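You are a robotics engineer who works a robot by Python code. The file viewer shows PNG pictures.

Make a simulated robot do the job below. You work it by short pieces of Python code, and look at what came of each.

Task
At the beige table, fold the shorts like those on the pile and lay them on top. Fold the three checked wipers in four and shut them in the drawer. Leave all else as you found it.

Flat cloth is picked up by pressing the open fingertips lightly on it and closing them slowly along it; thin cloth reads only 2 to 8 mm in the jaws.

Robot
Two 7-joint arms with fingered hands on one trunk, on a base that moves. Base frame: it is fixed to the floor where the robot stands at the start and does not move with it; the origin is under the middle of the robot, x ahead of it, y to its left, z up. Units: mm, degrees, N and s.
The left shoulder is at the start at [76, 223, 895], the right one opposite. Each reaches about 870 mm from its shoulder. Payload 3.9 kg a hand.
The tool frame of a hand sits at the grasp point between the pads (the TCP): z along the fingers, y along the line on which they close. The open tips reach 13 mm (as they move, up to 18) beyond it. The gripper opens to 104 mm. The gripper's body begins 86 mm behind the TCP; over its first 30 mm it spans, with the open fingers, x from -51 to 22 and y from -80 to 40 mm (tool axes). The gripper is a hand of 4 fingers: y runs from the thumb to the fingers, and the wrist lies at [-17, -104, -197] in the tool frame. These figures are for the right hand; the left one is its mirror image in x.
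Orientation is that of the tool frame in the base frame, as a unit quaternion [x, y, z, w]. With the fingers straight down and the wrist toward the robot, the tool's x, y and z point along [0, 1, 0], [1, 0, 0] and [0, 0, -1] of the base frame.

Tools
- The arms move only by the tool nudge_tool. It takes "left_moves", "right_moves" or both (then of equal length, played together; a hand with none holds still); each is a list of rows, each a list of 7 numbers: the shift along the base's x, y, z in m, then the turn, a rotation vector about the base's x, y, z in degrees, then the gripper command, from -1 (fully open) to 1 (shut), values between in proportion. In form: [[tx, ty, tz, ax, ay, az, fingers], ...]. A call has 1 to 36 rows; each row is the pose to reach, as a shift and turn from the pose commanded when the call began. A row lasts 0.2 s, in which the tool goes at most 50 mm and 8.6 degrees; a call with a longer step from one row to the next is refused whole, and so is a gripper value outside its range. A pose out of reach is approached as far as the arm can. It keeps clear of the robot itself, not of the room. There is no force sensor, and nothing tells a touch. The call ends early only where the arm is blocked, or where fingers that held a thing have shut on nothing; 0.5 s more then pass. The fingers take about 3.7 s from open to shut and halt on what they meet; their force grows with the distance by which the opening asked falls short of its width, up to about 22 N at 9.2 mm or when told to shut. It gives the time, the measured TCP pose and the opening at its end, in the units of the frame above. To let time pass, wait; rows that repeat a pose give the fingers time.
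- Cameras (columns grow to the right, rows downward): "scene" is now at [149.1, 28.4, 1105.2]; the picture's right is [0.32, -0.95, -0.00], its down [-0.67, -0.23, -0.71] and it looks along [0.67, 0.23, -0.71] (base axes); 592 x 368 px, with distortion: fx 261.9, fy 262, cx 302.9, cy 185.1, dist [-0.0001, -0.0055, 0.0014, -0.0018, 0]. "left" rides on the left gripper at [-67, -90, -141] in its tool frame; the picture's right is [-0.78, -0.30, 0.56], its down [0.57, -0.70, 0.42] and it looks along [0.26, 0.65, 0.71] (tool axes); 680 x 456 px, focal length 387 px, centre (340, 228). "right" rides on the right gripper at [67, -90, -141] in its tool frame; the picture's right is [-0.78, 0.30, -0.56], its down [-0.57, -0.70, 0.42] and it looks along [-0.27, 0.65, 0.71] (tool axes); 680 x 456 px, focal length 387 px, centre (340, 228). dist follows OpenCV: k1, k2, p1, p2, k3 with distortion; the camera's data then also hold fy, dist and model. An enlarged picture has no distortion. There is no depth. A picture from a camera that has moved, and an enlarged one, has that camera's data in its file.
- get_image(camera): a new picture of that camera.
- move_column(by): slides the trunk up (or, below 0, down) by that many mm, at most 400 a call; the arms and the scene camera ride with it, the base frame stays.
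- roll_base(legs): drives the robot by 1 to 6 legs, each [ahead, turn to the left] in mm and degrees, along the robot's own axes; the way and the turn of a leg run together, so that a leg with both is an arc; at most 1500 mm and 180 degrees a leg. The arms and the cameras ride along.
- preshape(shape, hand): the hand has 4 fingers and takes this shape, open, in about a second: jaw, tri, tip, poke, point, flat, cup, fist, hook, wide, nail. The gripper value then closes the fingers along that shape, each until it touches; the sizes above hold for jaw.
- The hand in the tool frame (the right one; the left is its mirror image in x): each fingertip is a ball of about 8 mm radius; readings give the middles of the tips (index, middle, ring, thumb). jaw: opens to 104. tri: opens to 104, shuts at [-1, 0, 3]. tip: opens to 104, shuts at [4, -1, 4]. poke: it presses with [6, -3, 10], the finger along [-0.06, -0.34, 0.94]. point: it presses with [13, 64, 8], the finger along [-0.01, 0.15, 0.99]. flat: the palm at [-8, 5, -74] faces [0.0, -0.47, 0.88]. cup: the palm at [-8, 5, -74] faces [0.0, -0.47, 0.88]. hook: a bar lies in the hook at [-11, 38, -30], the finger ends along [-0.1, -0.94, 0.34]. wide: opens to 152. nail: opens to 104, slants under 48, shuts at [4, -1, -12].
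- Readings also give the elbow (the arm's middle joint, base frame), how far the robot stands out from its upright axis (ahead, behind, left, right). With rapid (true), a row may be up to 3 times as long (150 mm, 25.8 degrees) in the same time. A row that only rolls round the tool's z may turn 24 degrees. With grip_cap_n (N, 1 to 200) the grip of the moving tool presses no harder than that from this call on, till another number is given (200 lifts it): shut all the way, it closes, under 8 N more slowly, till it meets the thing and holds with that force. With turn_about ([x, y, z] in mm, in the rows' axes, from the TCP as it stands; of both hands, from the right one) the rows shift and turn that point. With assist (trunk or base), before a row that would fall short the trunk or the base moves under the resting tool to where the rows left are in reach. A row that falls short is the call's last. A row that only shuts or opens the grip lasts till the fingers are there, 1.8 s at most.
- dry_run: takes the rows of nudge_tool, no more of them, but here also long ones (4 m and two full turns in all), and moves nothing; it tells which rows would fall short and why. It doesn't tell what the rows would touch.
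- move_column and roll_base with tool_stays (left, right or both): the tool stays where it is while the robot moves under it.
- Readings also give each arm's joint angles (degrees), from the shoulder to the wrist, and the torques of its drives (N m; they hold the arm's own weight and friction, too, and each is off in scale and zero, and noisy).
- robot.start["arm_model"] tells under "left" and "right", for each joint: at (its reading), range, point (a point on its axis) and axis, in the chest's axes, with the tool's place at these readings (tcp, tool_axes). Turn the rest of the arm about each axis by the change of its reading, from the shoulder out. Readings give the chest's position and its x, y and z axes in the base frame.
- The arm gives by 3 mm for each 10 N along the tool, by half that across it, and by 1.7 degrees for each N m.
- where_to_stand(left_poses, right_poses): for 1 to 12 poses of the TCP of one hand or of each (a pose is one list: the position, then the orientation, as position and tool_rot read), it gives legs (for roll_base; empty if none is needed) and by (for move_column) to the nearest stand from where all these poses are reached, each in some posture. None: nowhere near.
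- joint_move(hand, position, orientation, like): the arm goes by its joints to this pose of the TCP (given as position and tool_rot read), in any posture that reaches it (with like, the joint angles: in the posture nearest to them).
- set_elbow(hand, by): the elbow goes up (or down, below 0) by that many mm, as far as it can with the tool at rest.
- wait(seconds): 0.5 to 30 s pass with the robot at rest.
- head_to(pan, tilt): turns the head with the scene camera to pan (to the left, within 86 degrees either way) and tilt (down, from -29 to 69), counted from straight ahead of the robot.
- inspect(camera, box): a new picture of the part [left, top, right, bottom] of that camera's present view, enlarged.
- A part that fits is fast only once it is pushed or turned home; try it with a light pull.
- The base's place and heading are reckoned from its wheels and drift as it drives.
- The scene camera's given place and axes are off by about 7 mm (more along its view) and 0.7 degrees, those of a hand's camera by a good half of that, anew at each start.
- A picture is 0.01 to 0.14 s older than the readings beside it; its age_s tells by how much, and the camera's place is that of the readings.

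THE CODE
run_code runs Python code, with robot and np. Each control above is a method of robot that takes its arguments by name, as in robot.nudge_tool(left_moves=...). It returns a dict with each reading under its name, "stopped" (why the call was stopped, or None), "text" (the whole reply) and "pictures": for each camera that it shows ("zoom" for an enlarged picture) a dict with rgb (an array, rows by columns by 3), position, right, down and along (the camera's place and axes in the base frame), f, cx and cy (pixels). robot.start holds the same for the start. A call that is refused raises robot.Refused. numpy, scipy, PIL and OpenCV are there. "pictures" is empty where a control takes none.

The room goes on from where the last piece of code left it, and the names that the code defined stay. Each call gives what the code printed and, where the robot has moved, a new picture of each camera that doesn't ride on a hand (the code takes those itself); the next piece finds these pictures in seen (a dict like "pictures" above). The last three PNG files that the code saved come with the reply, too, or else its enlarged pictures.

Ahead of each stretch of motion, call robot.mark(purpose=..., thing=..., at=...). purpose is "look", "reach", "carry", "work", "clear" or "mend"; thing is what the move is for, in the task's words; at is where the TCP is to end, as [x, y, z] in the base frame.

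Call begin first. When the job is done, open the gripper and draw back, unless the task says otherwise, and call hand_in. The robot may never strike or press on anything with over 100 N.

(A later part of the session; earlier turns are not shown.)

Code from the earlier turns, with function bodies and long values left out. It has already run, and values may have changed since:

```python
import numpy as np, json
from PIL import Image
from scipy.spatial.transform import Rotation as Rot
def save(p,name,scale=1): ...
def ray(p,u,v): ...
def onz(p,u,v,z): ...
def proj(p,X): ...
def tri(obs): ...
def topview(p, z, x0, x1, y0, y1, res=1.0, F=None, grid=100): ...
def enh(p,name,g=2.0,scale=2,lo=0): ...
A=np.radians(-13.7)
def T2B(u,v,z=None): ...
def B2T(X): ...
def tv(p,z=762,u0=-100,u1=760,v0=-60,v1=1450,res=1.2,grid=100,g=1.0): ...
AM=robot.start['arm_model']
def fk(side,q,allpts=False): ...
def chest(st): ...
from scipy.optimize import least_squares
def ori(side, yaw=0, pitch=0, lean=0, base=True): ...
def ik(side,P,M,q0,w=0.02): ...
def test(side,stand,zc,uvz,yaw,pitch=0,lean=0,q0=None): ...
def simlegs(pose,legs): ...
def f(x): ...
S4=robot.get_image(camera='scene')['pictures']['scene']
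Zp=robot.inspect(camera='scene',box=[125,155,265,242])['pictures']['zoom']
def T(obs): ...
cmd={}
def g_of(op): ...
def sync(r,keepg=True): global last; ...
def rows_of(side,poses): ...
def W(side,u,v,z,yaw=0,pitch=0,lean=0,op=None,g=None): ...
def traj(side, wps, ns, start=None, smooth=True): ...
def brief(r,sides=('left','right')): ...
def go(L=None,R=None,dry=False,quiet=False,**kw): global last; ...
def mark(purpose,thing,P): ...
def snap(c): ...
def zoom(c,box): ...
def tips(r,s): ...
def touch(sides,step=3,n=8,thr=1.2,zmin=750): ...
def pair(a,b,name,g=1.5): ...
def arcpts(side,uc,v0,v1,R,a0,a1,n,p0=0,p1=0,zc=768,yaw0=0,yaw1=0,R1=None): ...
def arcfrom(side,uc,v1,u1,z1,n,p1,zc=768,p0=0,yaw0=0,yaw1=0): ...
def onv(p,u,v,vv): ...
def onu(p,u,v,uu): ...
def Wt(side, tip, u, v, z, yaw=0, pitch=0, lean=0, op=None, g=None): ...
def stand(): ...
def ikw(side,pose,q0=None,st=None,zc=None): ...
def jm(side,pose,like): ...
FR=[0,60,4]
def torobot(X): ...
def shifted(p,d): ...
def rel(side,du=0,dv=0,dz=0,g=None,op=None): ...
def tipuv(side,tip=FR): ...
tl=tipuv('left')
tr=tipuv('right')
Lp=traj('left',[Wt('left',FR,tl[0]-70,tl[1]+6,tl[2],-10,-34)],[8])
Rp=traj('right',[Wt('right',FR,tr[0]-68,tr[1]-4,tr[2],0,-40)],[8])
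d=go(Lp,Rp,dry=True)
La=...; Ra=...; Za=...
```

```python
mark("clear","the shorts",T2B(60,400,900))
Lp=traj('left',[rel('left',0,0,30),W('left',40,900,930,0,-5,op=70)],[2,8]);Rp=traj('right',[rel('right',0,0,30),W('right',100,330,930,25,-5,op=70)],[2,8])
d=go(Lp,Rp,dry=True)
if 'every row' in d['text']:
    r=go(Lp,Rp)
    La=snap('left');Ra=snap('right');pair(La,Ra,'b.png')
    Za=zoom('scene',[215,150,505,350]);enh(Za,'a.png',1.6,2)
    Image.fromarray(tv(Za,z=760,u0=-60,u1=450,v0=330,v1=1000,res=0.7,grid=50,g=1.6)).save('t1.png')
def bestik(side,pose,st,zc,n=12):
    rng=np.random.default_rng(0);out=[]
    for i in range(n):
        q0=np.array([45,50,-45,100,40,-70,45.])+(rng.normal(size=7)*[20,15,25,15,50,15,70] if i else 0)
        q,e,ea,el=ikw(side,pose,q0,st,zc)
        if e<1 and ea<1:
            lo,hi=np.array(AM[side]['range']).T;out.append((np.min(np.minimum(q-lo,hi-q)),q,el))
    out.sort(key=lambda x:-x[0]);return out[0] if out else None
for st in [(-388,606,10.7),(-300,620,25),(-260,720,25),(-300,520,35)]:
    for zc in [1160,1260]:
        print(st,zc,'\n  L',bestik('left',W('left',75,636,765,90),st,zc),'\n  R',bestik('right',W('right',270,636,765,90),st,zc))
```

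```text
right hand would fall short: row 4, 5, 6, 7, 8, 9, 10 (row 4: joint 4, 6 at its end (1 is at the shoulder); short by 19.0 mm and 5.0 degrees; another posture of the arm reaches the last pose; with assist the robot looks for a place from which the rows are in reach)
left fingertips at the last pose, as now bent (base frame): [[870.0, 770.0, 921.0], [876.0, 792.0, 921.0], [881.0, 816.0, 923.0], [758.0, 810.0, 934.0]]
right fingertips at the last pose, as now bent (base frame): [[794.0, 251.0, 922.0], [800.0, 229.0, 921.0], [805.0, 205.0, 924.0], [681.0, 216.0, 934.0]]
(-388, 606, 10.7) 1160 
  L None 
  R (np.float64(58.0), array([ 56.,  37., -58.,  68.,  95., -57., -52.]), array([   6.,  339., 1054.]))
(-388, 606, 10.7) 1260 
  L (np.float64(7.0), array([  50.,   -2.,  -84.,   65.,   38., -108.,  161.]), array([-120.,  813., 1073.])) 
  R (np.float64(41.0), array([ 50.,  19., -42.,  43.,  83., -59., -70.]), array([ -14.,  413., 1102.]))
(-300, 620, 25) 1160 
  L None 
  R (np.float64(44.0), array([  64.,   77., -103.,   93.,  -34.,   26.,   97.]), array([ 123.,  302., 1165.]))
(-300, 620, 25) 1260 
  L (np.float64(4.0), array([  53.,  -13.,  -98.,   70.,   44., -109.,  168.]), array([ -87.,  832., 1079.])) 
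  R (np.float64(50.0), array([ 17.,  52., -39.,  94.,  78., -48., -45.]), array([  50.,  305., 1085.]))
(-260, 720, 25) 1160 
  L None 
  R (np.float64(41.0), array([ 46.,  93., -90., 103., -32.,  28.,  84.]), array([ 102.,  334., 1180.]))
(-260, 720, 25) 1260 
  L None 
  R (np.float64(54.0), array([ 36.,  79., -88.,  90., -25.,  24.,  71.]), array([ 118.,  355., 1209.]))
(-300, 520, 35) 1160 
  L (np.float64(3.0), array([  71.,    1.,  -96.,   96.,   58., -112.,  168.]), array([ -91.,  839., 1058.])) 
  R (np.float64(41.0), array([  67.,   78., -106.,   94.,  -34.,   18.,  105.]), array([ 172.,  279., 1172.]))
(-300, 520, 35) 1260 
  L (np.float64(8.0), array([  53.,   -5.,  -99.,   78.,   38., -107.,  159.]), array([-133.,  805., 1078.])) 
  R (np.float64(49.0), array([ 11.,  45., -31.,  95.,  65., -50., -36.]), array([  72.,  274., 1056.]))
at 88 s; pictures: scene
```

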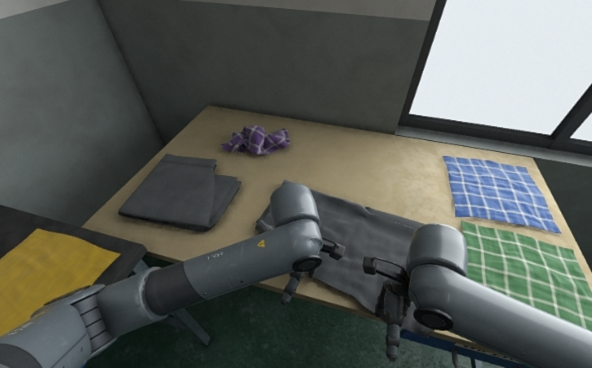

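```python
r=robot.move_column(by=110);sync(r)
Lp=traj('left',[W('left',90,930,920,0,-10,op=70)],[8]);Rp=traj('right',[W('right',110,350,915,30,-10,op=70)],[8])
d=go(Lp,Rp,dry=True)
if 'every row' in d['text']:
    r=go(Lp,Rp)
    La=snap('left');Ra=snap('right');pair(La,Ra,'b.png')
    Za=zoom('scene',[225,180,475,350]);enh(Za,'a.png',1.6,2)
    Image.fromarray(tv(Za,z=760,u0=-60,u1=450,v0=330,v1=1000,res=0.7,grid=50,g=1.6)).save('t1.png')
```

```text
every row is in reach
left fingertips at the last pose, as now bent (base frame): [[925.0, 788.0, 907.0], [931.0, 810.0, 907.0], [936.0, 833.0, 909.0], [814.0, 827.0, 930.0]]
right fingertips at the last pose, as now bent (base frame): [[806.0, 272.0, 902.0], [813.0, 250.0, 900.0], [820.0, 228.0, 903.0], [697.0, 228.0, 924.0]]
t 92.4 stopped None
left uvz [ 90.2  930.02 920.7 ] err [ 0.2  -0.03  0.7 ] aerr [ 0.32 -0.31  0.05] op 68.5
   tips [[-11.2, 43.2, 4.2], [10.7, 43.4, 4.0], [32.6, 42.1, 0.1], [-0.6, -43.3, 3.5]] 
   q [13.1, 54.5, -30.6, 121.2, 36.4, -73.5, 37.2] tq [9.56, 4.88, 6.68, 5.32, -1.12, 0.22, 0.01] elb [-318.17 1072.97 1102.1 ]
right uvz [111.14 349.26 914.9 ] err [ 0.94 -0.99 -0.1 ] aerr [-0.18  0.39  0.03] op 68.8
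   tips [[9.6, 40.4, 4.1], [-11.0, 41.7, 4.3], [-32.4, 43.1, -0.6], [0.3, -41.0, 3.1]] 
   q [-12.5, 96.9, -21.0, 130.3, 56.0, -35.9, 32.7] tq [7.72, 11.18, 7.46, 1.07, -0.86, 0.4, -0.25] elb [-210.71  117.44 1290.  ]
base [-388.07  606.44] 10.700000000000001 chest z 1272.0
at 92 s; pictures: scene, b.png, a.png, t1.png
```

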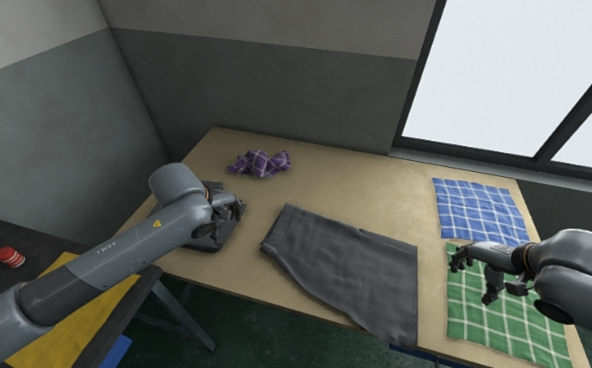

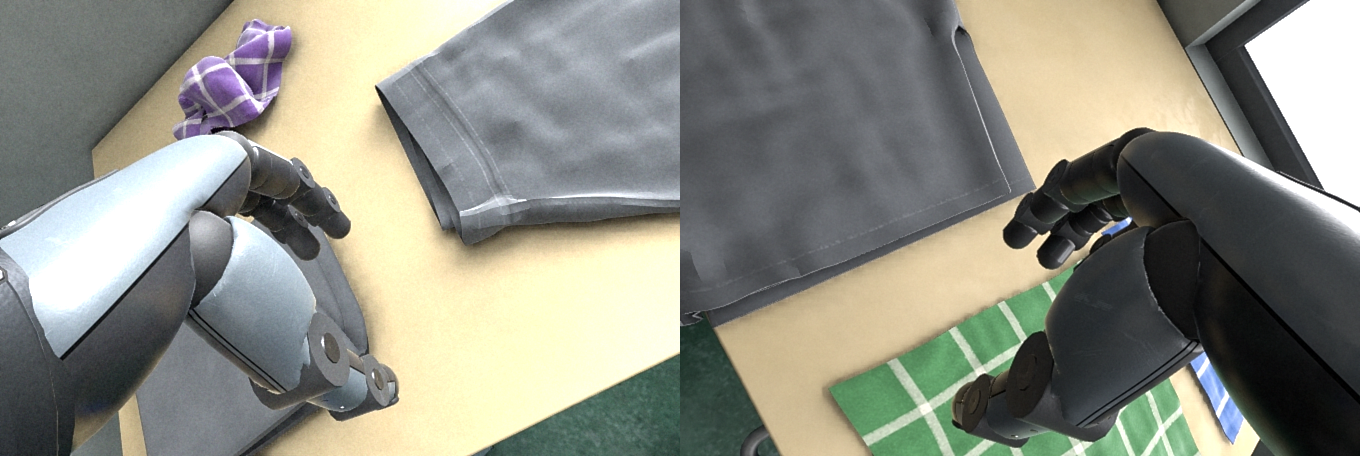

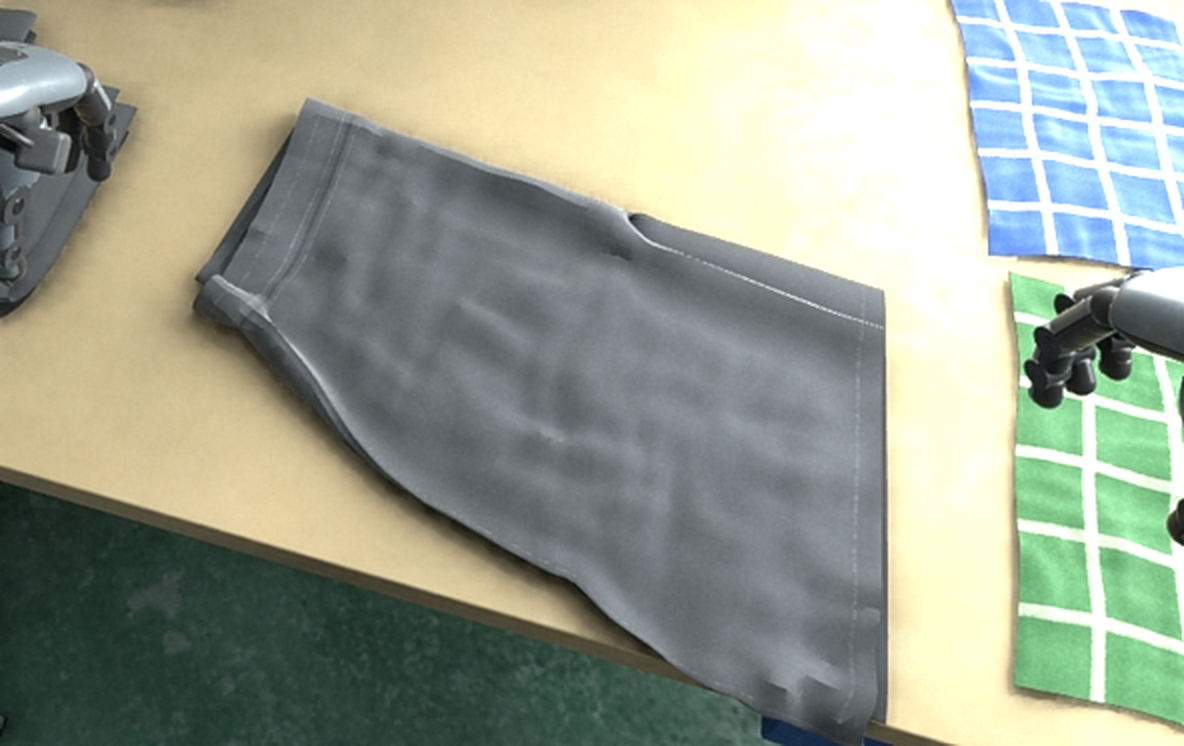

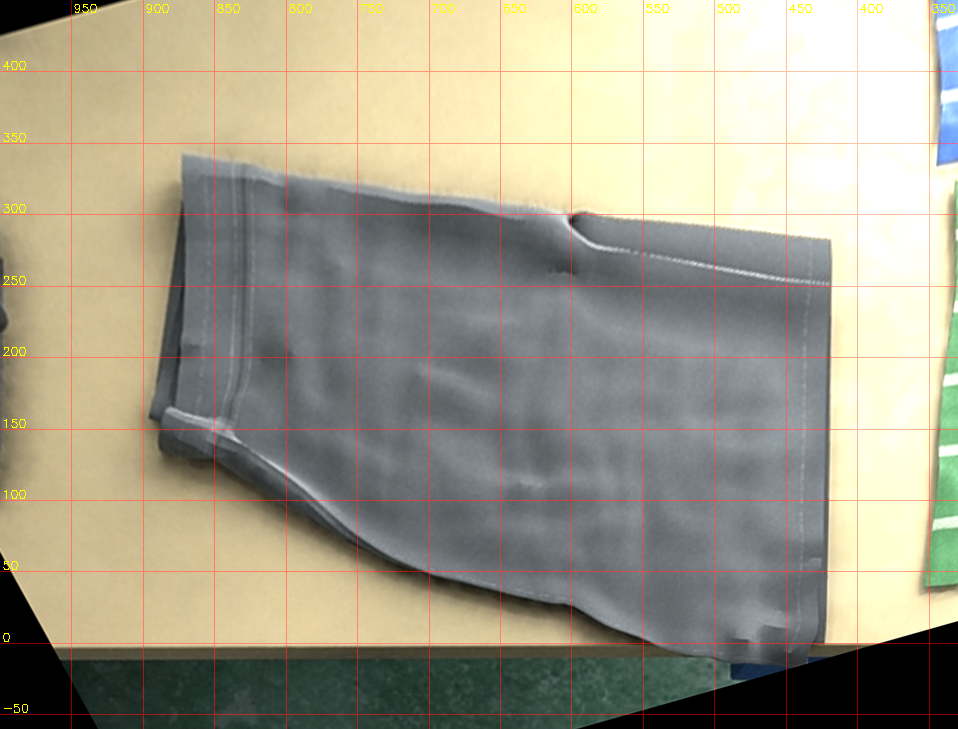

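```python
for st in [(-330,606,45),(-300,520,50),(-280,430,55),(-260,350,65),(-388,606,50)]:
    for zc in [1270,1350]:
        print(st,zc,'\n  L',bestik('left',W('left',75,640,763,90),st,zc,6),'\n  L70',bestik('left',W('left',75,640,763,75),st,zc,6),'\n  R',bestik('right',W('right',265,630,763,92),st,zc,6))
```

```text
(-330, 606, 45) 1270 
  L None 
  L70 None 
  R (np.float64(62.0), array([ 12.,  80., -64.,  82., -22.,  25.,  73.]), array([ 117.,  343., 1200.]))
(-330, 606, 45) 1350 
  L None 
  L70 None 
  R (np.float64(63.0), array([ 13.,  66., -66.,  65., -19.,  27.,  64.]), array([ 107.,  374., 1214.]))
(-300, 520, 50) 1270 
  L None 
  L70 (np.float64(7.0), array([ 36., -16., -97.,  64.,   6., -97., 126.]), array([-234.,  754., 1043.])) 
  R (np.float64(42.0), array([-13.,  41.,  -4., 102.,  64., -54., -44.]), array([  45.,  292., 1049.]))
(-300, 520, 50) 1350 
  L None 
  L70 None 
  R (np.float64(61.0), array([ 25.,  70., -86.,  81.,  21.,  11.,  38.]), array([ 179.,  348., 1243.]))
(-280, 430, 55) 1270 
  L (np.float64(11.0), array([  36.,  -12.,  -91.,   65.,    7., -100.,  130.]), array([-243.,  691., 1042.])) 
  L70 (np.float64(17.0), array([ 38.,  -6., -94.,  74.,   4., -94., 120.]), array([-258.,  720., 1040.])) 
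  R (np.float64(55.0), array([ 26.,  78., -77.,  89., -26.,   8.,  90.]), array([ 220.,  285., 1200.]))
(-280, 430, 55) 1350 
  L (np.float64(3.0), array([  39.,  -20., -105.,   44.,   18.,  -84.,  137.]), array([-221.,  660., 1133.])) 
  L70 (np.float64(10.0), array([ 29., -13., -93.,  51.,  -5., -80., 120.]), array([-260.,  664., 1105.])) 
  R (np.float64(70.0), array([ 19.,  63., -71.,  72., -22.,  11.,  79.]), array([ 195.,  303., 1207.]))
(-260, 350, 65) 1270 
  L (np.float64(13.0), array([ 41., -10., -92.,  65.,   8., -92., 122.]), array([-265.,  631., 1052.])) 
  L70 (np.float64(19.0), array([ 41.,  -4., -93.,  72.,   5., -86., 112.]), array([-287.,  654., 1049.])) 
  R (np.float64(53.0), array([ 22.,  79., -75.,  91., -21.,   2.,  92.]), array([ 256.,  280., 1202.]))
(-260, 350, 65) 1350 
  L (np.float64(3.0), array([  38.,  -20., -101.,   40.,   11.,  -77.,  126.]), array([-242.,  586., 1133.])) 
  L70 (np.float64(11.0), array([ 34., -12., -95.,  50.,  -2., -72., 113.]), array([-275.,  603., 1114.])) 
  R (np.float64(70.0), array([ 14.,  63., -67.,  74., -21.,   6.,  82.]), array([ 227.,  291., 1206.]))
(-388, 606, 50) 1270 
  L None 
  L70 None 
  R (np.float64(68.0), array([ 10.,  79., -60.,  70., -16.,  33.,  69.]), array([  76.,  380., 1193.]))
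(-388, 606, 50) 1350 
  L None 
  L70 None 
  R (np.float64(64.0), array([ -0.,  49., -11.,  66.,  94., -49., -76.]), array([  18.,  410., 1155.]))
at 92 s; pictures: none, as the robot has not moved
```

```python
def p7(p): return [float(x) for x in np.r_[p[0],Rot.from_matrix(p[1]).as_quat()]]
def wts(L=None,R=None):
    a={}
    if L: a['left_poses']=[p7(p) for p in L]
    if R: a['right_poses']=[p7(p) for p in R]
    d=robot.where_to_stand(**a)
    return d
d=wts([W('left',70,640,763,92),W('left',70,640,850,92)],[W('right',265,628,763,94),W('right',265,628,850,94)])
print(d)
if d.get('legs') is not None:
    e,_=simlegs(last['robot x, y, heading'],d['legs']);print(B2T(e[:2]),e[2]-np.degrees(A))
for st in [(-300,400,55),(-330,400,50),(-350,400,40),(-280,430,45),(-330,350,50),(-380,380,40),(-388,450,30),(-388,520,20)]:
    for zc in [1180,1270]:
        print(st,zc,'\n  L',bestik('left',W('left',72,640,763,90),st,zc,4),'\n  R',bestik('right',W('right',265,630,763,92),st,zc,2))
```

```text
{'stopped': None, 'text': 'legs: [[75.0, 0.0]]\nby: -200.0', 'legs': [[75.0, 0.0]], 'by': -200.0, 'pictures': {}}
[-314.37  620.37] 10.700000000000001
(-300, 400, 55) 1180 
  L (np.float64(5.0), array([  38.,  -10.,  -79.,   77.,    2., -110.,  119.]), array([-261.,  678.,  958.])) 
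  R (np.float64(33.0), array([ 14.,  81., -45., 111.,  73., -28.,  -6.]), array([ 192.,  228., 1123.]))
(-300, 400, 55) 1270 
  L (np.float64(11.0), array([ 39., -12., -88.,  62.,   8., -96., 127.]), array([-255.,  668., 1050.])) 
  R (np.float64(62.0), array([ 33.,  74., -82.,  82., -26.,  11.,  93.]), array([ 207.,  283., 1194.]))
(-330, 400, 50) 1180 
  L (np.float64(6.0), array([  41.,   -9.,  -76.,   73.,    5., -109.,  121.]), array([-259.,  682.,  967.])) 
  R (np.float64(43.0), array([ 16.,  65., -34., 101.,  74., -43., -19.]), array([ 140.,  222., 1057.]))
(-330, 400, 50) 1270 
  L (np.float64(11.0), array([ 43., -12., -87.,  58.,  14., -95., 130.]), array([-249.,  673., 1063.])) 
  R (np.float64(56.0), array([ 17.,  56., -40.,  88.,  74., -36., -28.]), array([ 127.,  251., 1109.]))
(-350, 400, 40) 1180 
  L (np.float64(3.0), array([  44.,    1.,  -75.,   80.,   14., -112.,  129.]), array([-239.,  720.,  976.])) 
  R (np.float64(56.0), array([ 30.,  49., -38.,  88.,  72., -52., -27.]), array([  99.,  237., 1022.]))
(-350, 400, 40) 1270 
  L (np.float64(17.0), array([ 37.,  -6., -76.,  62.,   4., -98., 127.]), array([-251.,  677., 1043.])) 
  R (np.float64(63.0), array([ 30.,  40., -42.,  73.,  73., -45., -38.]), array([  84.,  268., 1086.]))
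(-280, 430, 45) 1180 
  L (np.float64(3.0), array([  59.,    6.,  -94.,   97.,   37., -112.,  151.]), array([-170.,  797., 1030.])) 
  R (np.float64(33.0), array([ 20.,  70., -47., 111.,  68., -36.,  -8.]), array([ 183.,  212., 1080.]))
(-280, 430, 45) 1270 
  L (np.float64(11.0), array([  27.,   -4.,  -81.,   74.,   -4., -104.,  128.]), array([-244.,  700., 1016.])) 
  R (np.float64(53.0), array([ 46.,  67., -94.,  82., -29.,  10.,  97.]), array([ 216.,  280., 1195.]))
(-330, 350, 50) 1180 
  L (np.float64(9.0), array([  48.,   -1.,  -79.,   77.,   15., -106.,  124.]), array([-259.,  682.,  989.])) 
  R (np.float64(49.0), array([ 24.,  59., -39.,  95.,  71., -45., -16.]), array([ 147.,  216., 1044.]))
(-330, 350, 50) 1270 
  L (np.float64(16.0), array([ 42.,  -7., -82.,  59.,   9., -93., 124.]), array([-262.,  641., 1058.])) 
  R (np.float64(63.0), array([ 24.,  50., -43.,  81.,  72., -38., -26.]), array([ 130.,  245., 1100.]))
(-380, 380, 40) 1180 
  L (np.float64(8.0), array([  49.,   -1.,  -74.,   72.,   16., -107.,  127.]), array([-251.,  698.,  992.])) 
  R (np.float64(61.0), array([ 35.,  44., -37.,  77.,  74., -54., -33.]), array([  75.,  254., 1023.]))
(-380, 380, 40) 1270 
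  L (np.float64(17.0), array([ 47.,  -6., -82.,  54.,  18., -93., 130.]), array([-248.,  666., 1074.])) 
  R (np.float64(56.0), array([ 36.,  33., -37.,  59.,  75., -48., -46.]), array([  55.,  294., 1088.]))
(-388, 450, 30) 1180 
  L (np.float64(3.0), array([  54.,    5.,  -80.,   80.,   31., -112.,  143.]), array([-198.,  772., 1013.])) 
  R (np.float64(57.0), array([ 39.,  37., -38.,  74.,  75., -58., -41.]), array([  42.,  282., 1019.]))
(-388, 450, 30) 1270 
  L (np.float64(15.0), array([  43.,   -4.,  -78.,   60.,   16., -100.,  137.]), array([-223.,  720., 1060.])) 
  R (np.float64(50.0), array([ 40.,  27., -37.,  54.,  76., -52., -55.]), array([  26.,  328., 1089.]))
(-388, 520, 20) 1180 
  L (np.float64(3.0), array([  62.,   10.,  -87.,   86.,   49., -112.,  161.]), array([-127.,  825., 1047.])) 
  R (np.float64(52.0), array([ 43.,  31., -39.,  70.,  76., -63., -48.]), array([  12.,  315., 1018.]))
(-388, 520, 20) 1270 
  L (np.float64(8.0), array([  35.,   -5.,  -70.,   62.,    7., -107.,  140.]), array([-206.,  750., 1039.])) 
  R (np.float64(44.0), array([ 44.,  21., -37.,  48.,  77., -57., -64.]), array([   3.,  367., 1094.]))
at 92 s; pictures: scene
```

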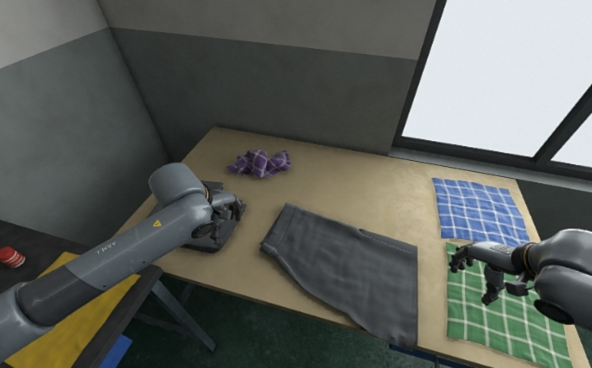

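```python
for yl in [90,80,72]:
    Lp=traj('left',[W('left',70,700,860,yl*0.8,0,op=60),W('left',70,640,790,yl,0,op=60),W('left',70,640,760,yl,0,op=60)],[11,5,2])
    Rp=traj('right',[W('right',250,570,860,85,0,op=60),W('right',265,630,790,94,0,op=60),W('right',265,630,760,94,0,op=60)],[11,5,2])
    print(yl);d=go(Lp,Rp,dry=True)
    print(ikw('left',Lp[-1],[45,0,-80,65,30,-105,150]))
```

```text
90
left hand would fall short: row 13, 14, 15, 16, 17, 18 (row 13: the arm would meet the robot's body; short by 22.0 mm and 4.0 degrees; another posture of the arm reaches the last pose; with assist the robot looks for a place from which the rows are in reach)
left fingertips at the last pose, as now bent (base frame): [[804.0, 575.0, 756.0], [783.0, 581.0, 757.0], [761.0, 586.0, 761.0], [773.0, 494.0, 757.0]]
right fingertips at the last pose, as now bent (base frame): [[968.0, 521.0, 756.0], [989.0, 520.0, 756.0], [1011.0, 517.0, 760.0], [964.0, 440.0, 757.0]]
(array([  44.,   -4.,  -80.,   62.,   29., -108.,  157.]), 0.0, 0.0, array([-140.,  806., 1066.]))
80
every row is in reach
left fingertips at the last pose, as now bent (base frame): [[811.0, 571.0, 756.0], [791.0, 580.0, 757.0], [770.0, 589.0, 761.0], [766.0, 497.0, 757.0]]
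right fingertips at the last pose, as now bent (base frame): [[968.0, 521.0, 756.0], [989.0, 520.0, 756.0], [1011.0, 517.0, 760.0], [964.0, 440.0, 757.0]]
(array([  44.,   -0.,  -84.,   68.,   27., -106.,  152.]), 0.0, 0.0, array([-139.,  824., 1065.]))
72
every row is in reach
left fingertips at the last pose, as now bent (base frame): [[815.0, 567.0, 756.0], [797.0, 579.0, 757.0], [778.0, 590.0, 761.0], [761.0, 500.0, 757.0]]
right fingertips at the last pose, as now bent (base frame): [[968.0, 521.0, 756.0], [989.0, 520.0, 756.0], [1011.0, 517.0, 760.0], [964.0, 440.0, 757.0]]
(array([  45.,    3.,  -87.,   72.,   25., -104.,  147.]), 0.0, 0.0, array([-136.,  839., 1066.]))
at 92 s; pictures: scene
```

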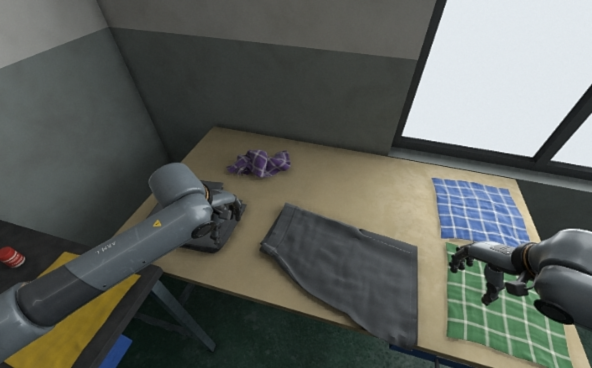

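```python
Lp=traj('left',[W('left',70,705,860,62,0,op=62),W('left',70,642,778,80,0,op=62)],[11,6])
Rp=traj('right',[W('right',250,570,860,82,0,op=62),W('right',265,628,778,94,0,op=62)],[11,6])
mark("reach","the shorts, across their middle",T2B(265,628,766))
r=go(Lp,Rp)
La=snap('left');Ra=snap('right');pair(La,Ra,'b.png')
Za=zoom('scene',[225,180,475,350]);enh(Za,'a.png',1.6,2)
```

```text
t 96.6 stopped None
left uvz [ 69.88 641.4  778.8 ] err [-0.26 -0.56  0.8 ] aerr [ 0.45  0.49 -0.09] op 61.5
   tips [[-10.2, 39.1, 4.0], [11.2, 38.7, 3.9], [33.5, 38.7, -0.3], [-0.4, -39.7, 3.8]] 
   q [30.0, -5.5, -68.3, 67.5, 1.1, -111.1, 138.0] tq [8.64, -6.97, 2.72, 6.03, -1.27, -0.57, -0.05] elb [-199.79  799.32 1025.9 ]
right uvz [265.21 627.57 777.8 ] err [ 0.11 -0.47 -0.2 ] aerr [0.13 0.22 0.06] op 61.9
   tips [[10.0, 39.5, 3.6], [-10.7, 39.2, 4.1], [-32.8, 39.0, -0.6], [0.3, -40.5, 3.1]] 
   q [48.7, 24.6, -49.2, 50.1, 89.8, -58.5, -70.6] tq [18.71, 6.34, 5.38, 4.24, -0.19, 0.26, -0.21] elb [ -20.31  383.09 1112.  ]
base [-388.19  606.52] 10.700000000000001 chest z 1272.3
at 97 s; pictures: scene, b.png, a.png
```

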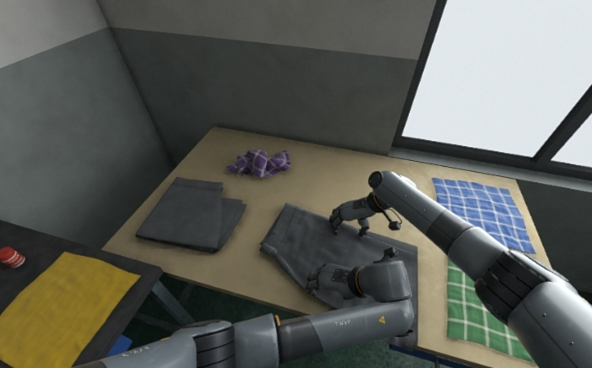

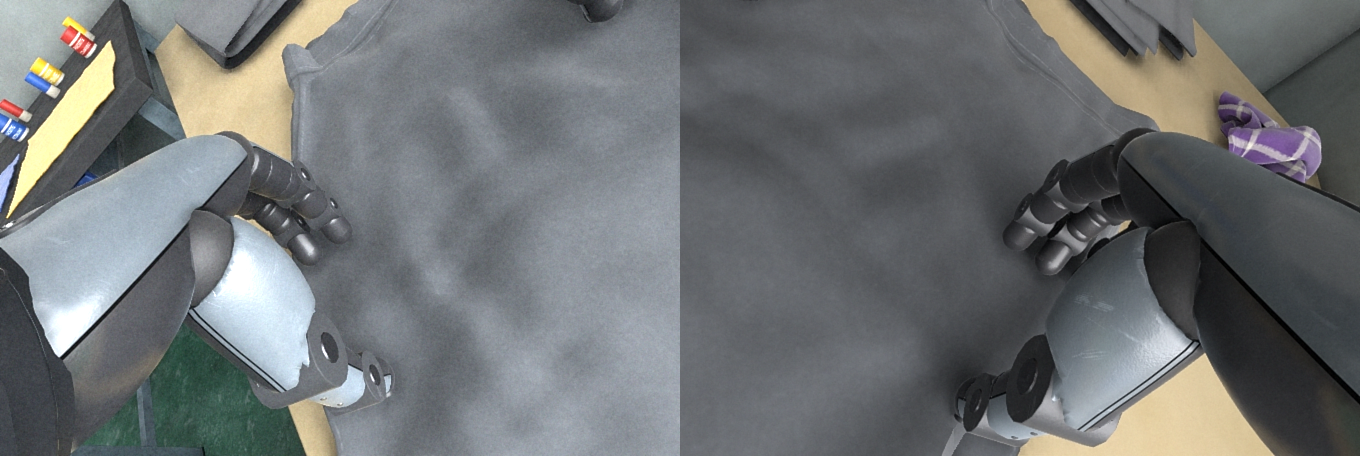

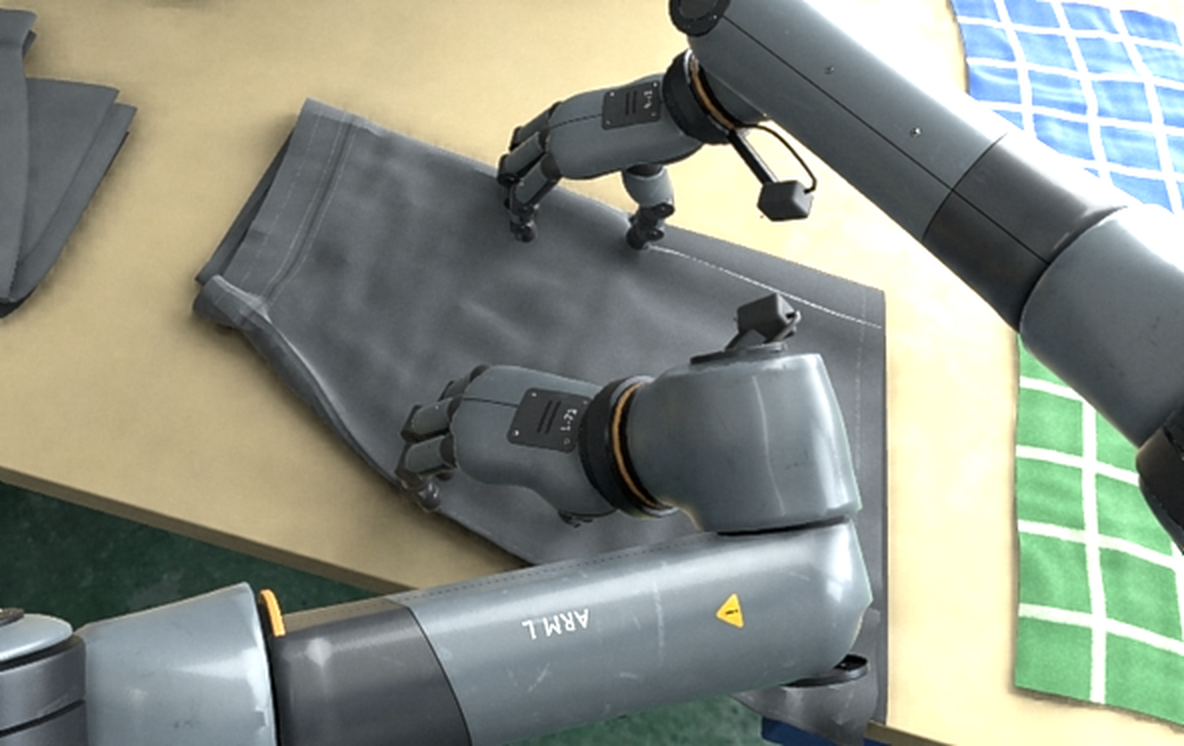

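```python
r=go(traj('left',[W('left',72,642,770,80,0,op=62)],[1]),traj('right',[W('right',260,628,770,94,0,op=62)],[1]),quiet=True)
print(r['left_position'][2],r['right_position'][2])
r=touch(['left','right'],step=3,n=4,thr=1.2,zmin=756)
```

```text
770.1 769.9
left cmd 767.0 e 1.1 tq [8.92, -6.3, 3.01, 5.53] tipz [4.0, 3.9, -0.3, 3.8] op 61.2
right cmd 767.0 e 1.4 tq [17.11, 5.43, 4.95, 3.66] tipz [3.6, 3.8, -0.6, 3.1] op 61.8
left cmd 764.0 e 3.5 tq [8.03, -5.66, 2.91, 5.05] tipz [4.0, 3.9, -0.3, 3.8] op 62.6
right cmd 767.0 e 1.4 tq [16.92, 5.85, 4.81, 4.06] tipz [3.6, 4.4, 0.8, 3.1] op 61.7
at 99 s; pictures: scene
```

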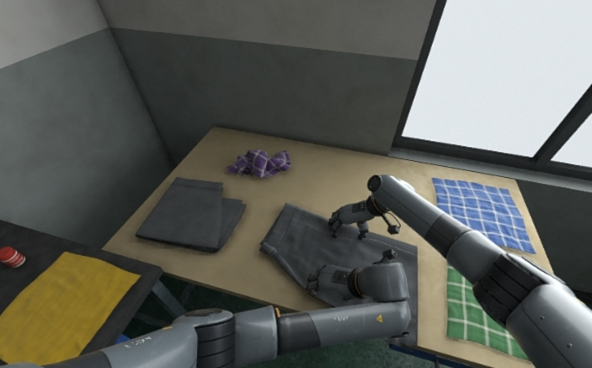

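```python
mark("work","fold the shorts across",T2B(260,628,840))
Lp=traj('left',[rel('left',0,0,1,g=1),rel('left',0,0,1,g=1)],[13,3],smooth=False)
Rp=traj('right',[rel('right',0,0,-2,g=1),rel('right',0,0,-2,g=1)],[13,3],smooth=False)
r=go(Lp,Rp)
r=robot.move_column(by=80);sync(r);brief(r)
La=snap('left');Ra=snap('right');pair(La,Ra,'b.png')
Za=zoom('scene',[225,180,475,350]);enh(Za,'a.png',1.6,2)
```

```text
t 105.0 stopped None
left uvz [ 72.21 641.14 768.3 ] err [-0.   -0.88  3.3 ] aerr [ 0.22 -0.05 -0.09] op 8.9
   tips [[-7.4, 13.6, 3.8], [10.3, 12.8, 3.0], [30.1, 8.9, -0.4], [-1.9, -6.1, 0.5]] 
   q [39.7, -1.0, -79.4, 68.6, 18.9, -108.8, 148.1] tq [8.13, -4.44, 3.46, 4.32, -0.38, -0.45, -0.1] elb [-164.75  819.39 1048.1 ]
right uvz [259.59 628.26 768.4 ] err [-0.34  0.35  3.4 ] aerr [0.35 0.09 0.06] op 10.4
   tips [[8.1, 13.0, 2.4], [-11.3, 12.7, 2.6], [-30.0, 9.8, 0.6], [-0.1, -7.6, 0.8]] 
   q [48.1, 23.7, -49.1, 48.8, 89.8, -57.8, -71.7] tq [15.57, 6.92, 4.07, 2.18, -0.83, 0.2, -0.36] elb [ -23.3   386.48 1108.  ]
base [-388.19  606.52] 10.700000000000001 chest z 1272.0
t 106.5 stopped None
left uvz [ 72.14 641.85 844.8 ] err [0. 0. 0.] aerr [0. 0. 0.] op 6.3
   tips [[-7.4, 13.6, 3.8], [11.2, 11.9, 4.8], [30.0, 6.5, 1.1], [-1.9, -6.1, 0.5]] 
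   q [39.9, -0.9, -80.1, 68.4, 19.7, -108.4, 148.7] tq [10.29, -5.18, 4.42, 5.41, -1.15, -0.91, -0.03] elb [-164.21  820.55 1129.1 ]
right uvz [259.92 627.31 843.5 ] err [0. 0. 0.] aerr [0. 0. 0.] op 8.7
   tips [[8.3, 12.1, 4.5], [-11.0, 12.8, 3.8], [-30.2, 8.7, 1.7], [-0.1, -7.6, 0.8]] 
   q [48.1, 23.6, -49.9, 48.4, 90.3, -57.2, -72.0] tq [20.13, 5.88, 6.07, 3.92, -0.11, 0.17, -0.29] elb [ -23.3   386.48 1189.2 ]
base [-388.19  606.52] 10.700000000000001 chest z 1353.3
at 107 s; pictures: scene, b.png, a.png
```

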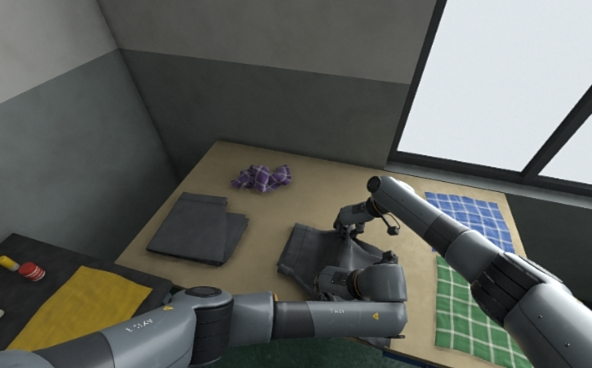

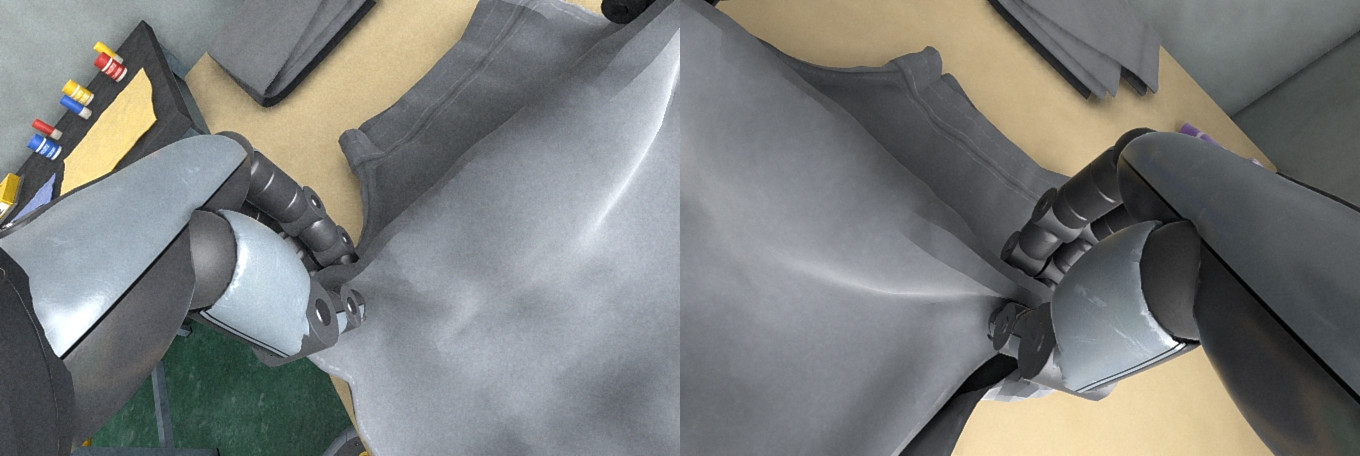

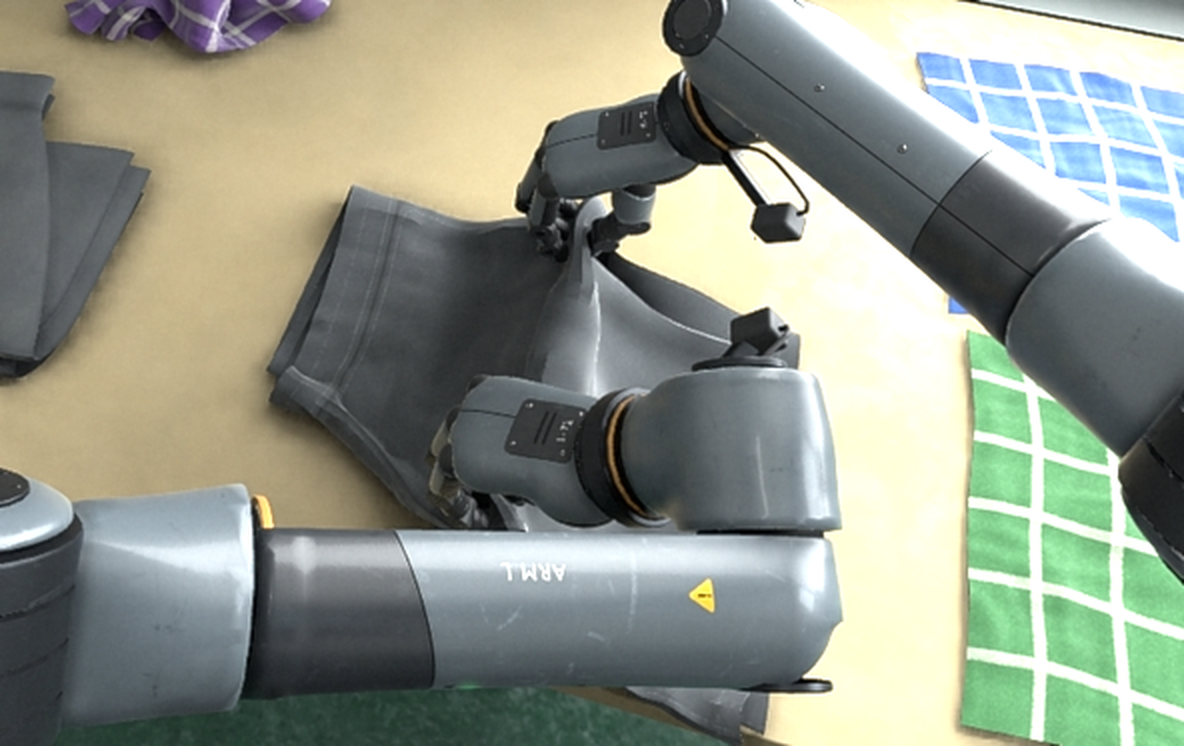

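```python
mark("carry","the folded shorts",T2B(330,1045,1080))
r=robot.move_column(by=130);sync(r)
pl=B2T(cmd['left'][0]);pr=B2T(cmd['right'][0]);print(pl,pr)
def twohand(c0,c1,ang0,ang1,z,half,offL,offR,pitch=0,g=1):
    # ang: table yaw of the normal to the line between hands (right hand is to the right of it)
    n=len(z);L=[];R=[]
    for i in range(n):
        f=ang1[i] if hasattr(ang1,'__len__') else None
        c=c1[i];a=np.radians(f);lv=np.array([-np.sin(a),np.cos(a)])
        p=pitch[i] if hasattr(pitch,'__len__') else pitch
        L.append(W('left',*(c+half*lv),z[i],f+offL,p,g=g));R.append(W('right',*(c-half*lv),z[i],f+offR,p,g=g))
    return L,R
c0=(pl[:2]+pr[:2])/2;dv=pl[:2]-pr[:2];half=np.linalg.norm(dv)/2;a0=np.degrees(np.arctan2(-dv[0],dv[1]));print(c0,half,a0)
n=24;s=np.arange(1,n+1)/n;ss=0.5-0.5*np.cos(np.pi*s);ss=0.5*ss+0.5*s
cs=c0+np.outer(ss,np.array([150,745])-c0);angs=a0+(-25-a0)*ss;zs=pl[2]+(1130-pl[2])*(1-(1-s)**2)
Lp,Rp=twohand(c0,cs,a0,angs,zs,half,80-a0,94-a0)
d=go(Lp,Rp,dry=True)
```

```text
[ 71.87 641.68 974.7 ] [260.68 628.01 973.5 ]
[166.28 634.84] 94.65204699318448 85.85847104158607
every row is in reach
left fingertips at the last pose, as now bent (base frame): [[949.0, 678.0, 1127.0], [962.0, 693.0, 1127.0], [971.0, 710.0, 1130.0], [940.0, 697.0, 1130.0]]
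right fingertips at the last pose, as now bent (base frame): [[841.0, 546.0, 1127.0], [831.0, 530.0, 1127.0], [819.0, 515.0, 1130.0], [820.0, 549.0, 1130.0]]
at 109 s; pictures: scene
```

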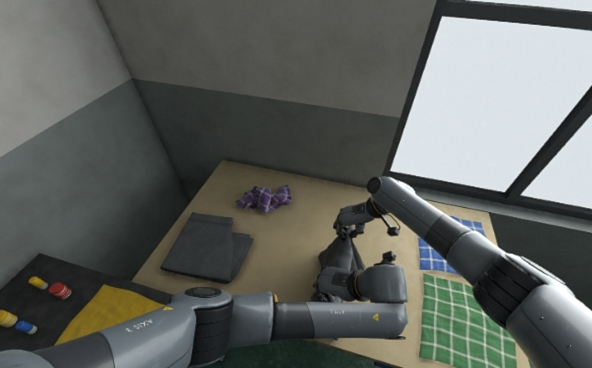

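```python
r=go(Lp,Rp)
La=snap('left');Ra=snap('right');pair(La,Ra,'b.png')
Za=zoom('scene',[150,130,450,350]);enh(Za,'a.png',1.8,2)
```

```text
t 115.3 stopped None
left uvz [ 190.83  831.35 1130.7 ] err [0.94 0.35 0.7 ] aerr [-0.22  0.53  0.1 ] op 5.9
   tips [[-7.4, 13.6, 3.8], [11.4, 11.2, 4.2], [29.7, 5.4, 0.9], [-2.1, -4.7, 0.5]] 
   q [65.3, 63.4, -87.6, 107.3, 55.8, -31.3, 33.5] tq [15.26, 6.27, 9.01, -0.08, -1.06, 0.16, -0.17] elb [-179.69 1079.14 1460.  ]
right uvz [ 109.93  659.5  1131.1 ] err [0.   0.29 1.1 ] aerr [-0.14  0.71 -0.11] op 7.9
   tips [[7.5, 11.2, 3.3], [-11.2, 12.8, 4.1], [-30.0, 8.2, 1.6], [-2.9, -6.9, 1.0]] 
   q [21.6, 18.6, -55.2, 112.2, -9.6, -106.3, 84.7] tq [10.3, 0.79, 4.89, 7.09, -1.66, -0.51, -0.36] elb [-135.24  364.34 1225.2 ]
base [-388.09  606.54] 10.700000000000001 chest z 1482.6
at 116 s; pictures: scene, b.png, a.png
```

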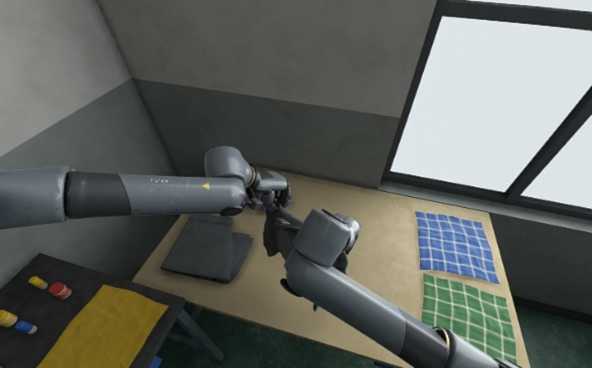

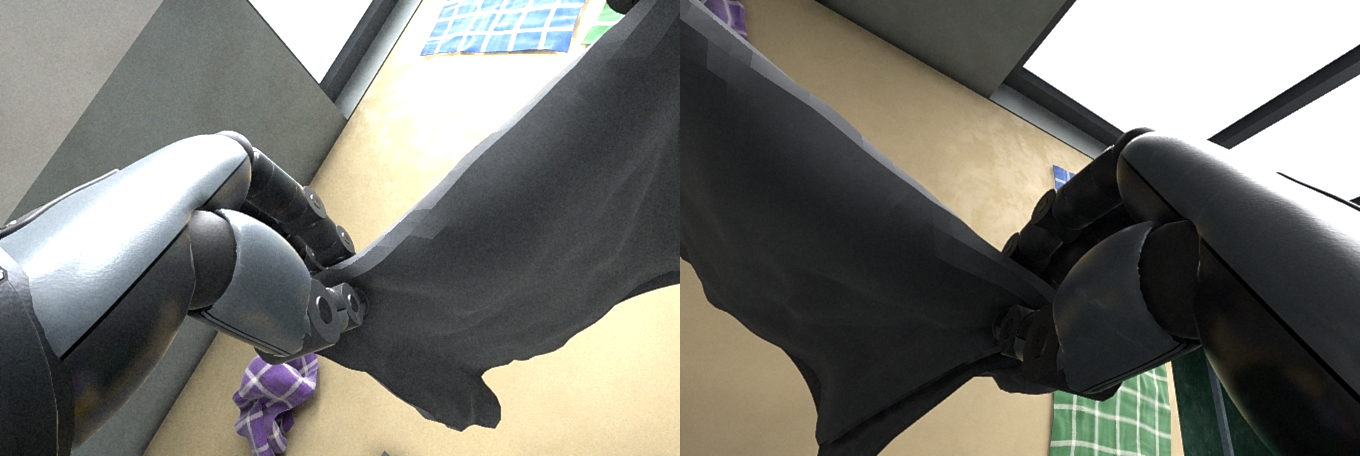

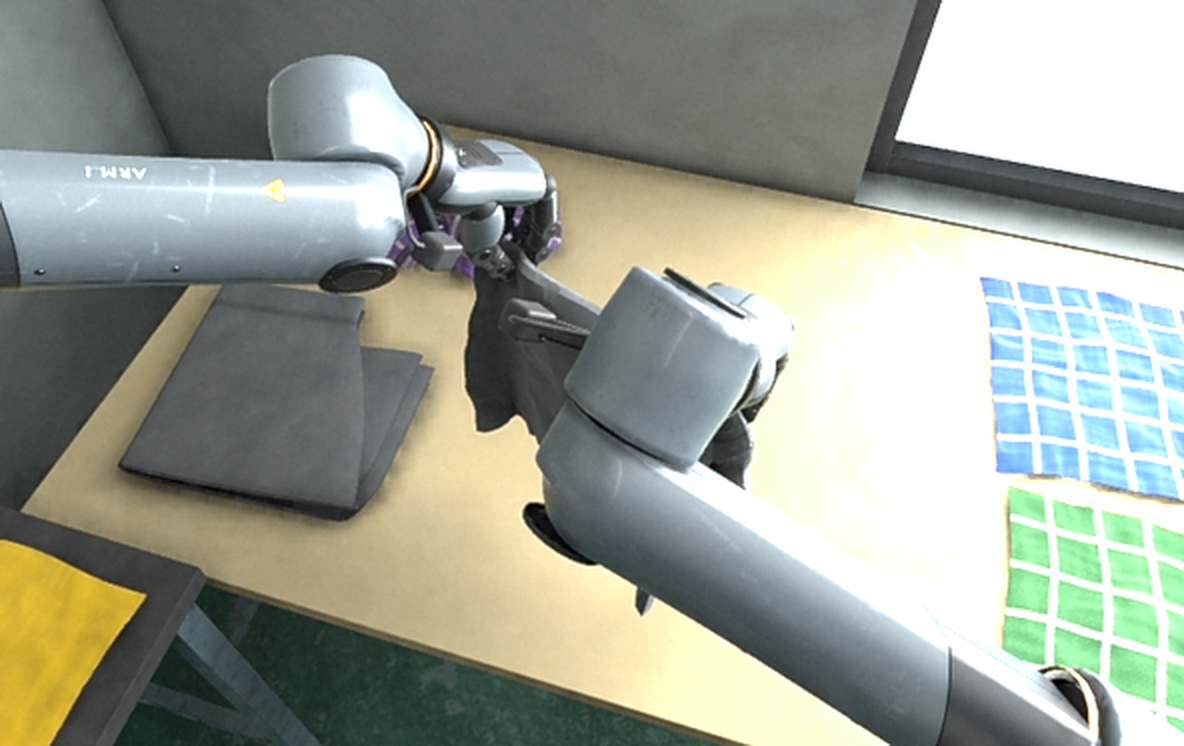

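```python
Zq=zoom('scene',[150,200,270,290]);enh(Zq,'a.png',2.0,2)
print('wr',T([(Zp,838,146,2),(Za,363,299,2)]),'fl',T([(Zp,104,548,2),(Za,119,466,2)]),'hem2',T([(Zp,1033,317,2),(Za,434,367,2)]),'hem1',T([(Zp,998,283,2),(Za,422,353,2)]))
print('green corner',T([(S4,445,227,1),(Za,1011,487,2)]))
Image.fromarray(tv(Zq,z=785,u0=0,u1=450,v0=900,v1=1400,res=0.6,grid=50,g=2)).save('t1.png')
```

```text
wr (array([ 351.11, 1120.33,  779.28]), array([3., 3.])) fl (array([  63.51, 1260.47,  802.08]), array([2.3, 2.3])) hem2 (array([287.28, 998.16, 768.69]), array([1.6, 1.6])) hem1 (array([ 301.89, 1020.59,  768.42]), array([1.4, 1.4]))
green corner (array([320.3 , 329.64, 761.47]), array([1.6, 1.6]))
at 118 s; pictures: a.png, t1.png
```

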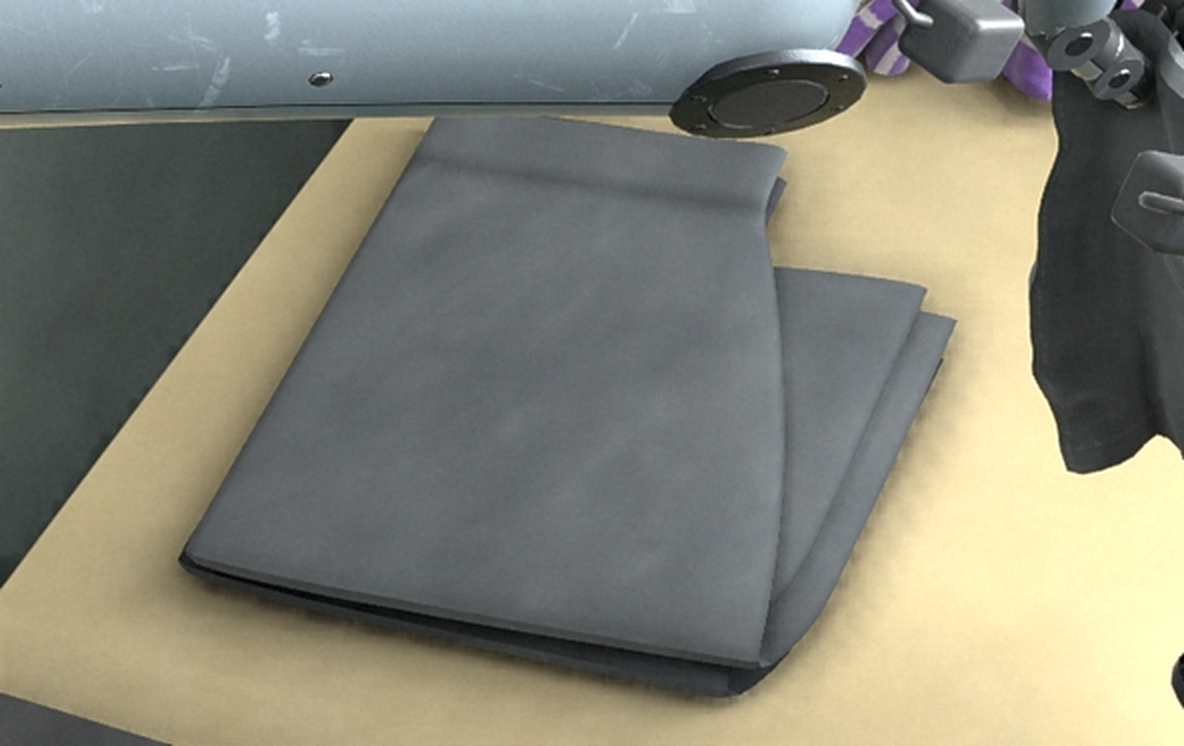

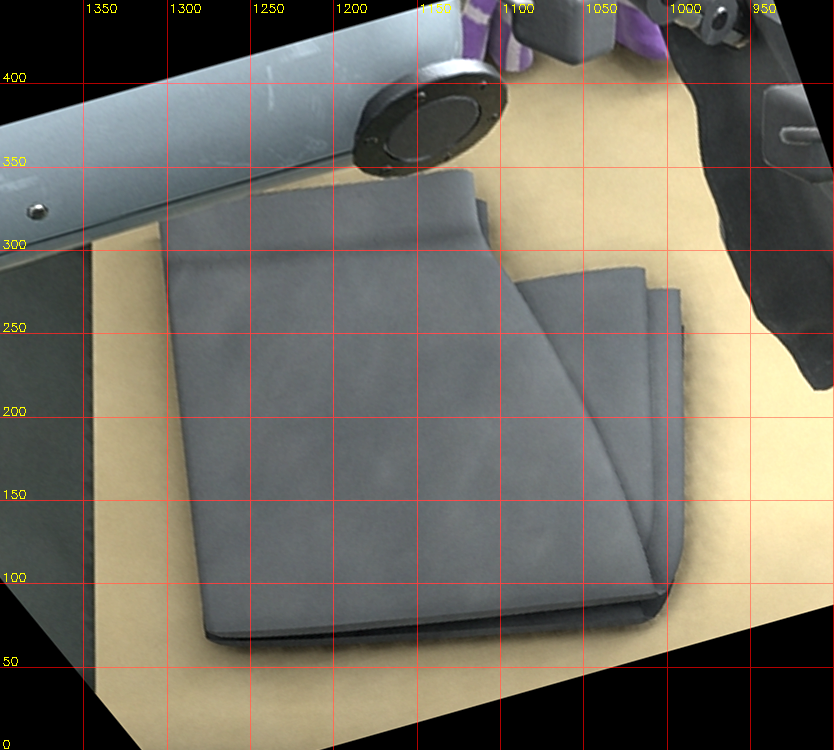

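```python
cur=last['robot x, y, heading']
goal=np.r_[T2B(-232,722),38+np.degrees(A)]
def f(x): return simlegs(cur,[[x[0],x[1]],[x[2],0]])[0]-goal
x=least_squares(f,[30,27,160]).x;legs=[[float(x[0]),float(x[1])],[float(x[2]),0]];print(legs)
r=robot.roll_base(legs=legs);sync(r);brief(r)
S9=snap('scene')
La=snap('left');Ra=snap('right');pair(La,Ra,'b.png')
```

```text
[[21.893925891603203, 27.3], [173.0116801542704, 0]]
t 121.1 stopped None
left uvz [ 178.61 1194.79 1130.2 ] err [0. 0. 0.] aerr [0. 0. 0.] op 5.7
   tips [[-7.4, 13.6, 3.8], [11.4, 11.2, 4.2], [29.7, 5.4, 0.9], [-1.3, -4.8, 0.4]] 
   q [66.4, 60.8, -88.1, 103.1, 59.9, -30.8, 30.1] tq [15.55, 5.93, 8.93, 0.19, -1.03, 0.36, -0.07] elb [-250.79 1239.88 1458.1 ]
right uvz [ 187.22 1005.34 1130.4 ] err [0. 0. 0.] aerr [0. 0. 0.] op 7.9
   tips [[7.5, 11.2, 3.3], [-10.6, 12.1, 3.3], [-29.9, 7.2, 1.1], [-2.3, -6.5, 0.9]] 
   q [23.1, 18.0, -54.0, 109.1, -7.9, -104.9, 83.9] tq [11.97, -0.3, 4.98, 6.97, -1.63, -0.29, -0.31] elb [ 111.8   638.75 1227.9 ]
base [-227.07  727.11] 38.800000000000004 chest z 1480.2
at 122 s; pictures: scene, b.png
```

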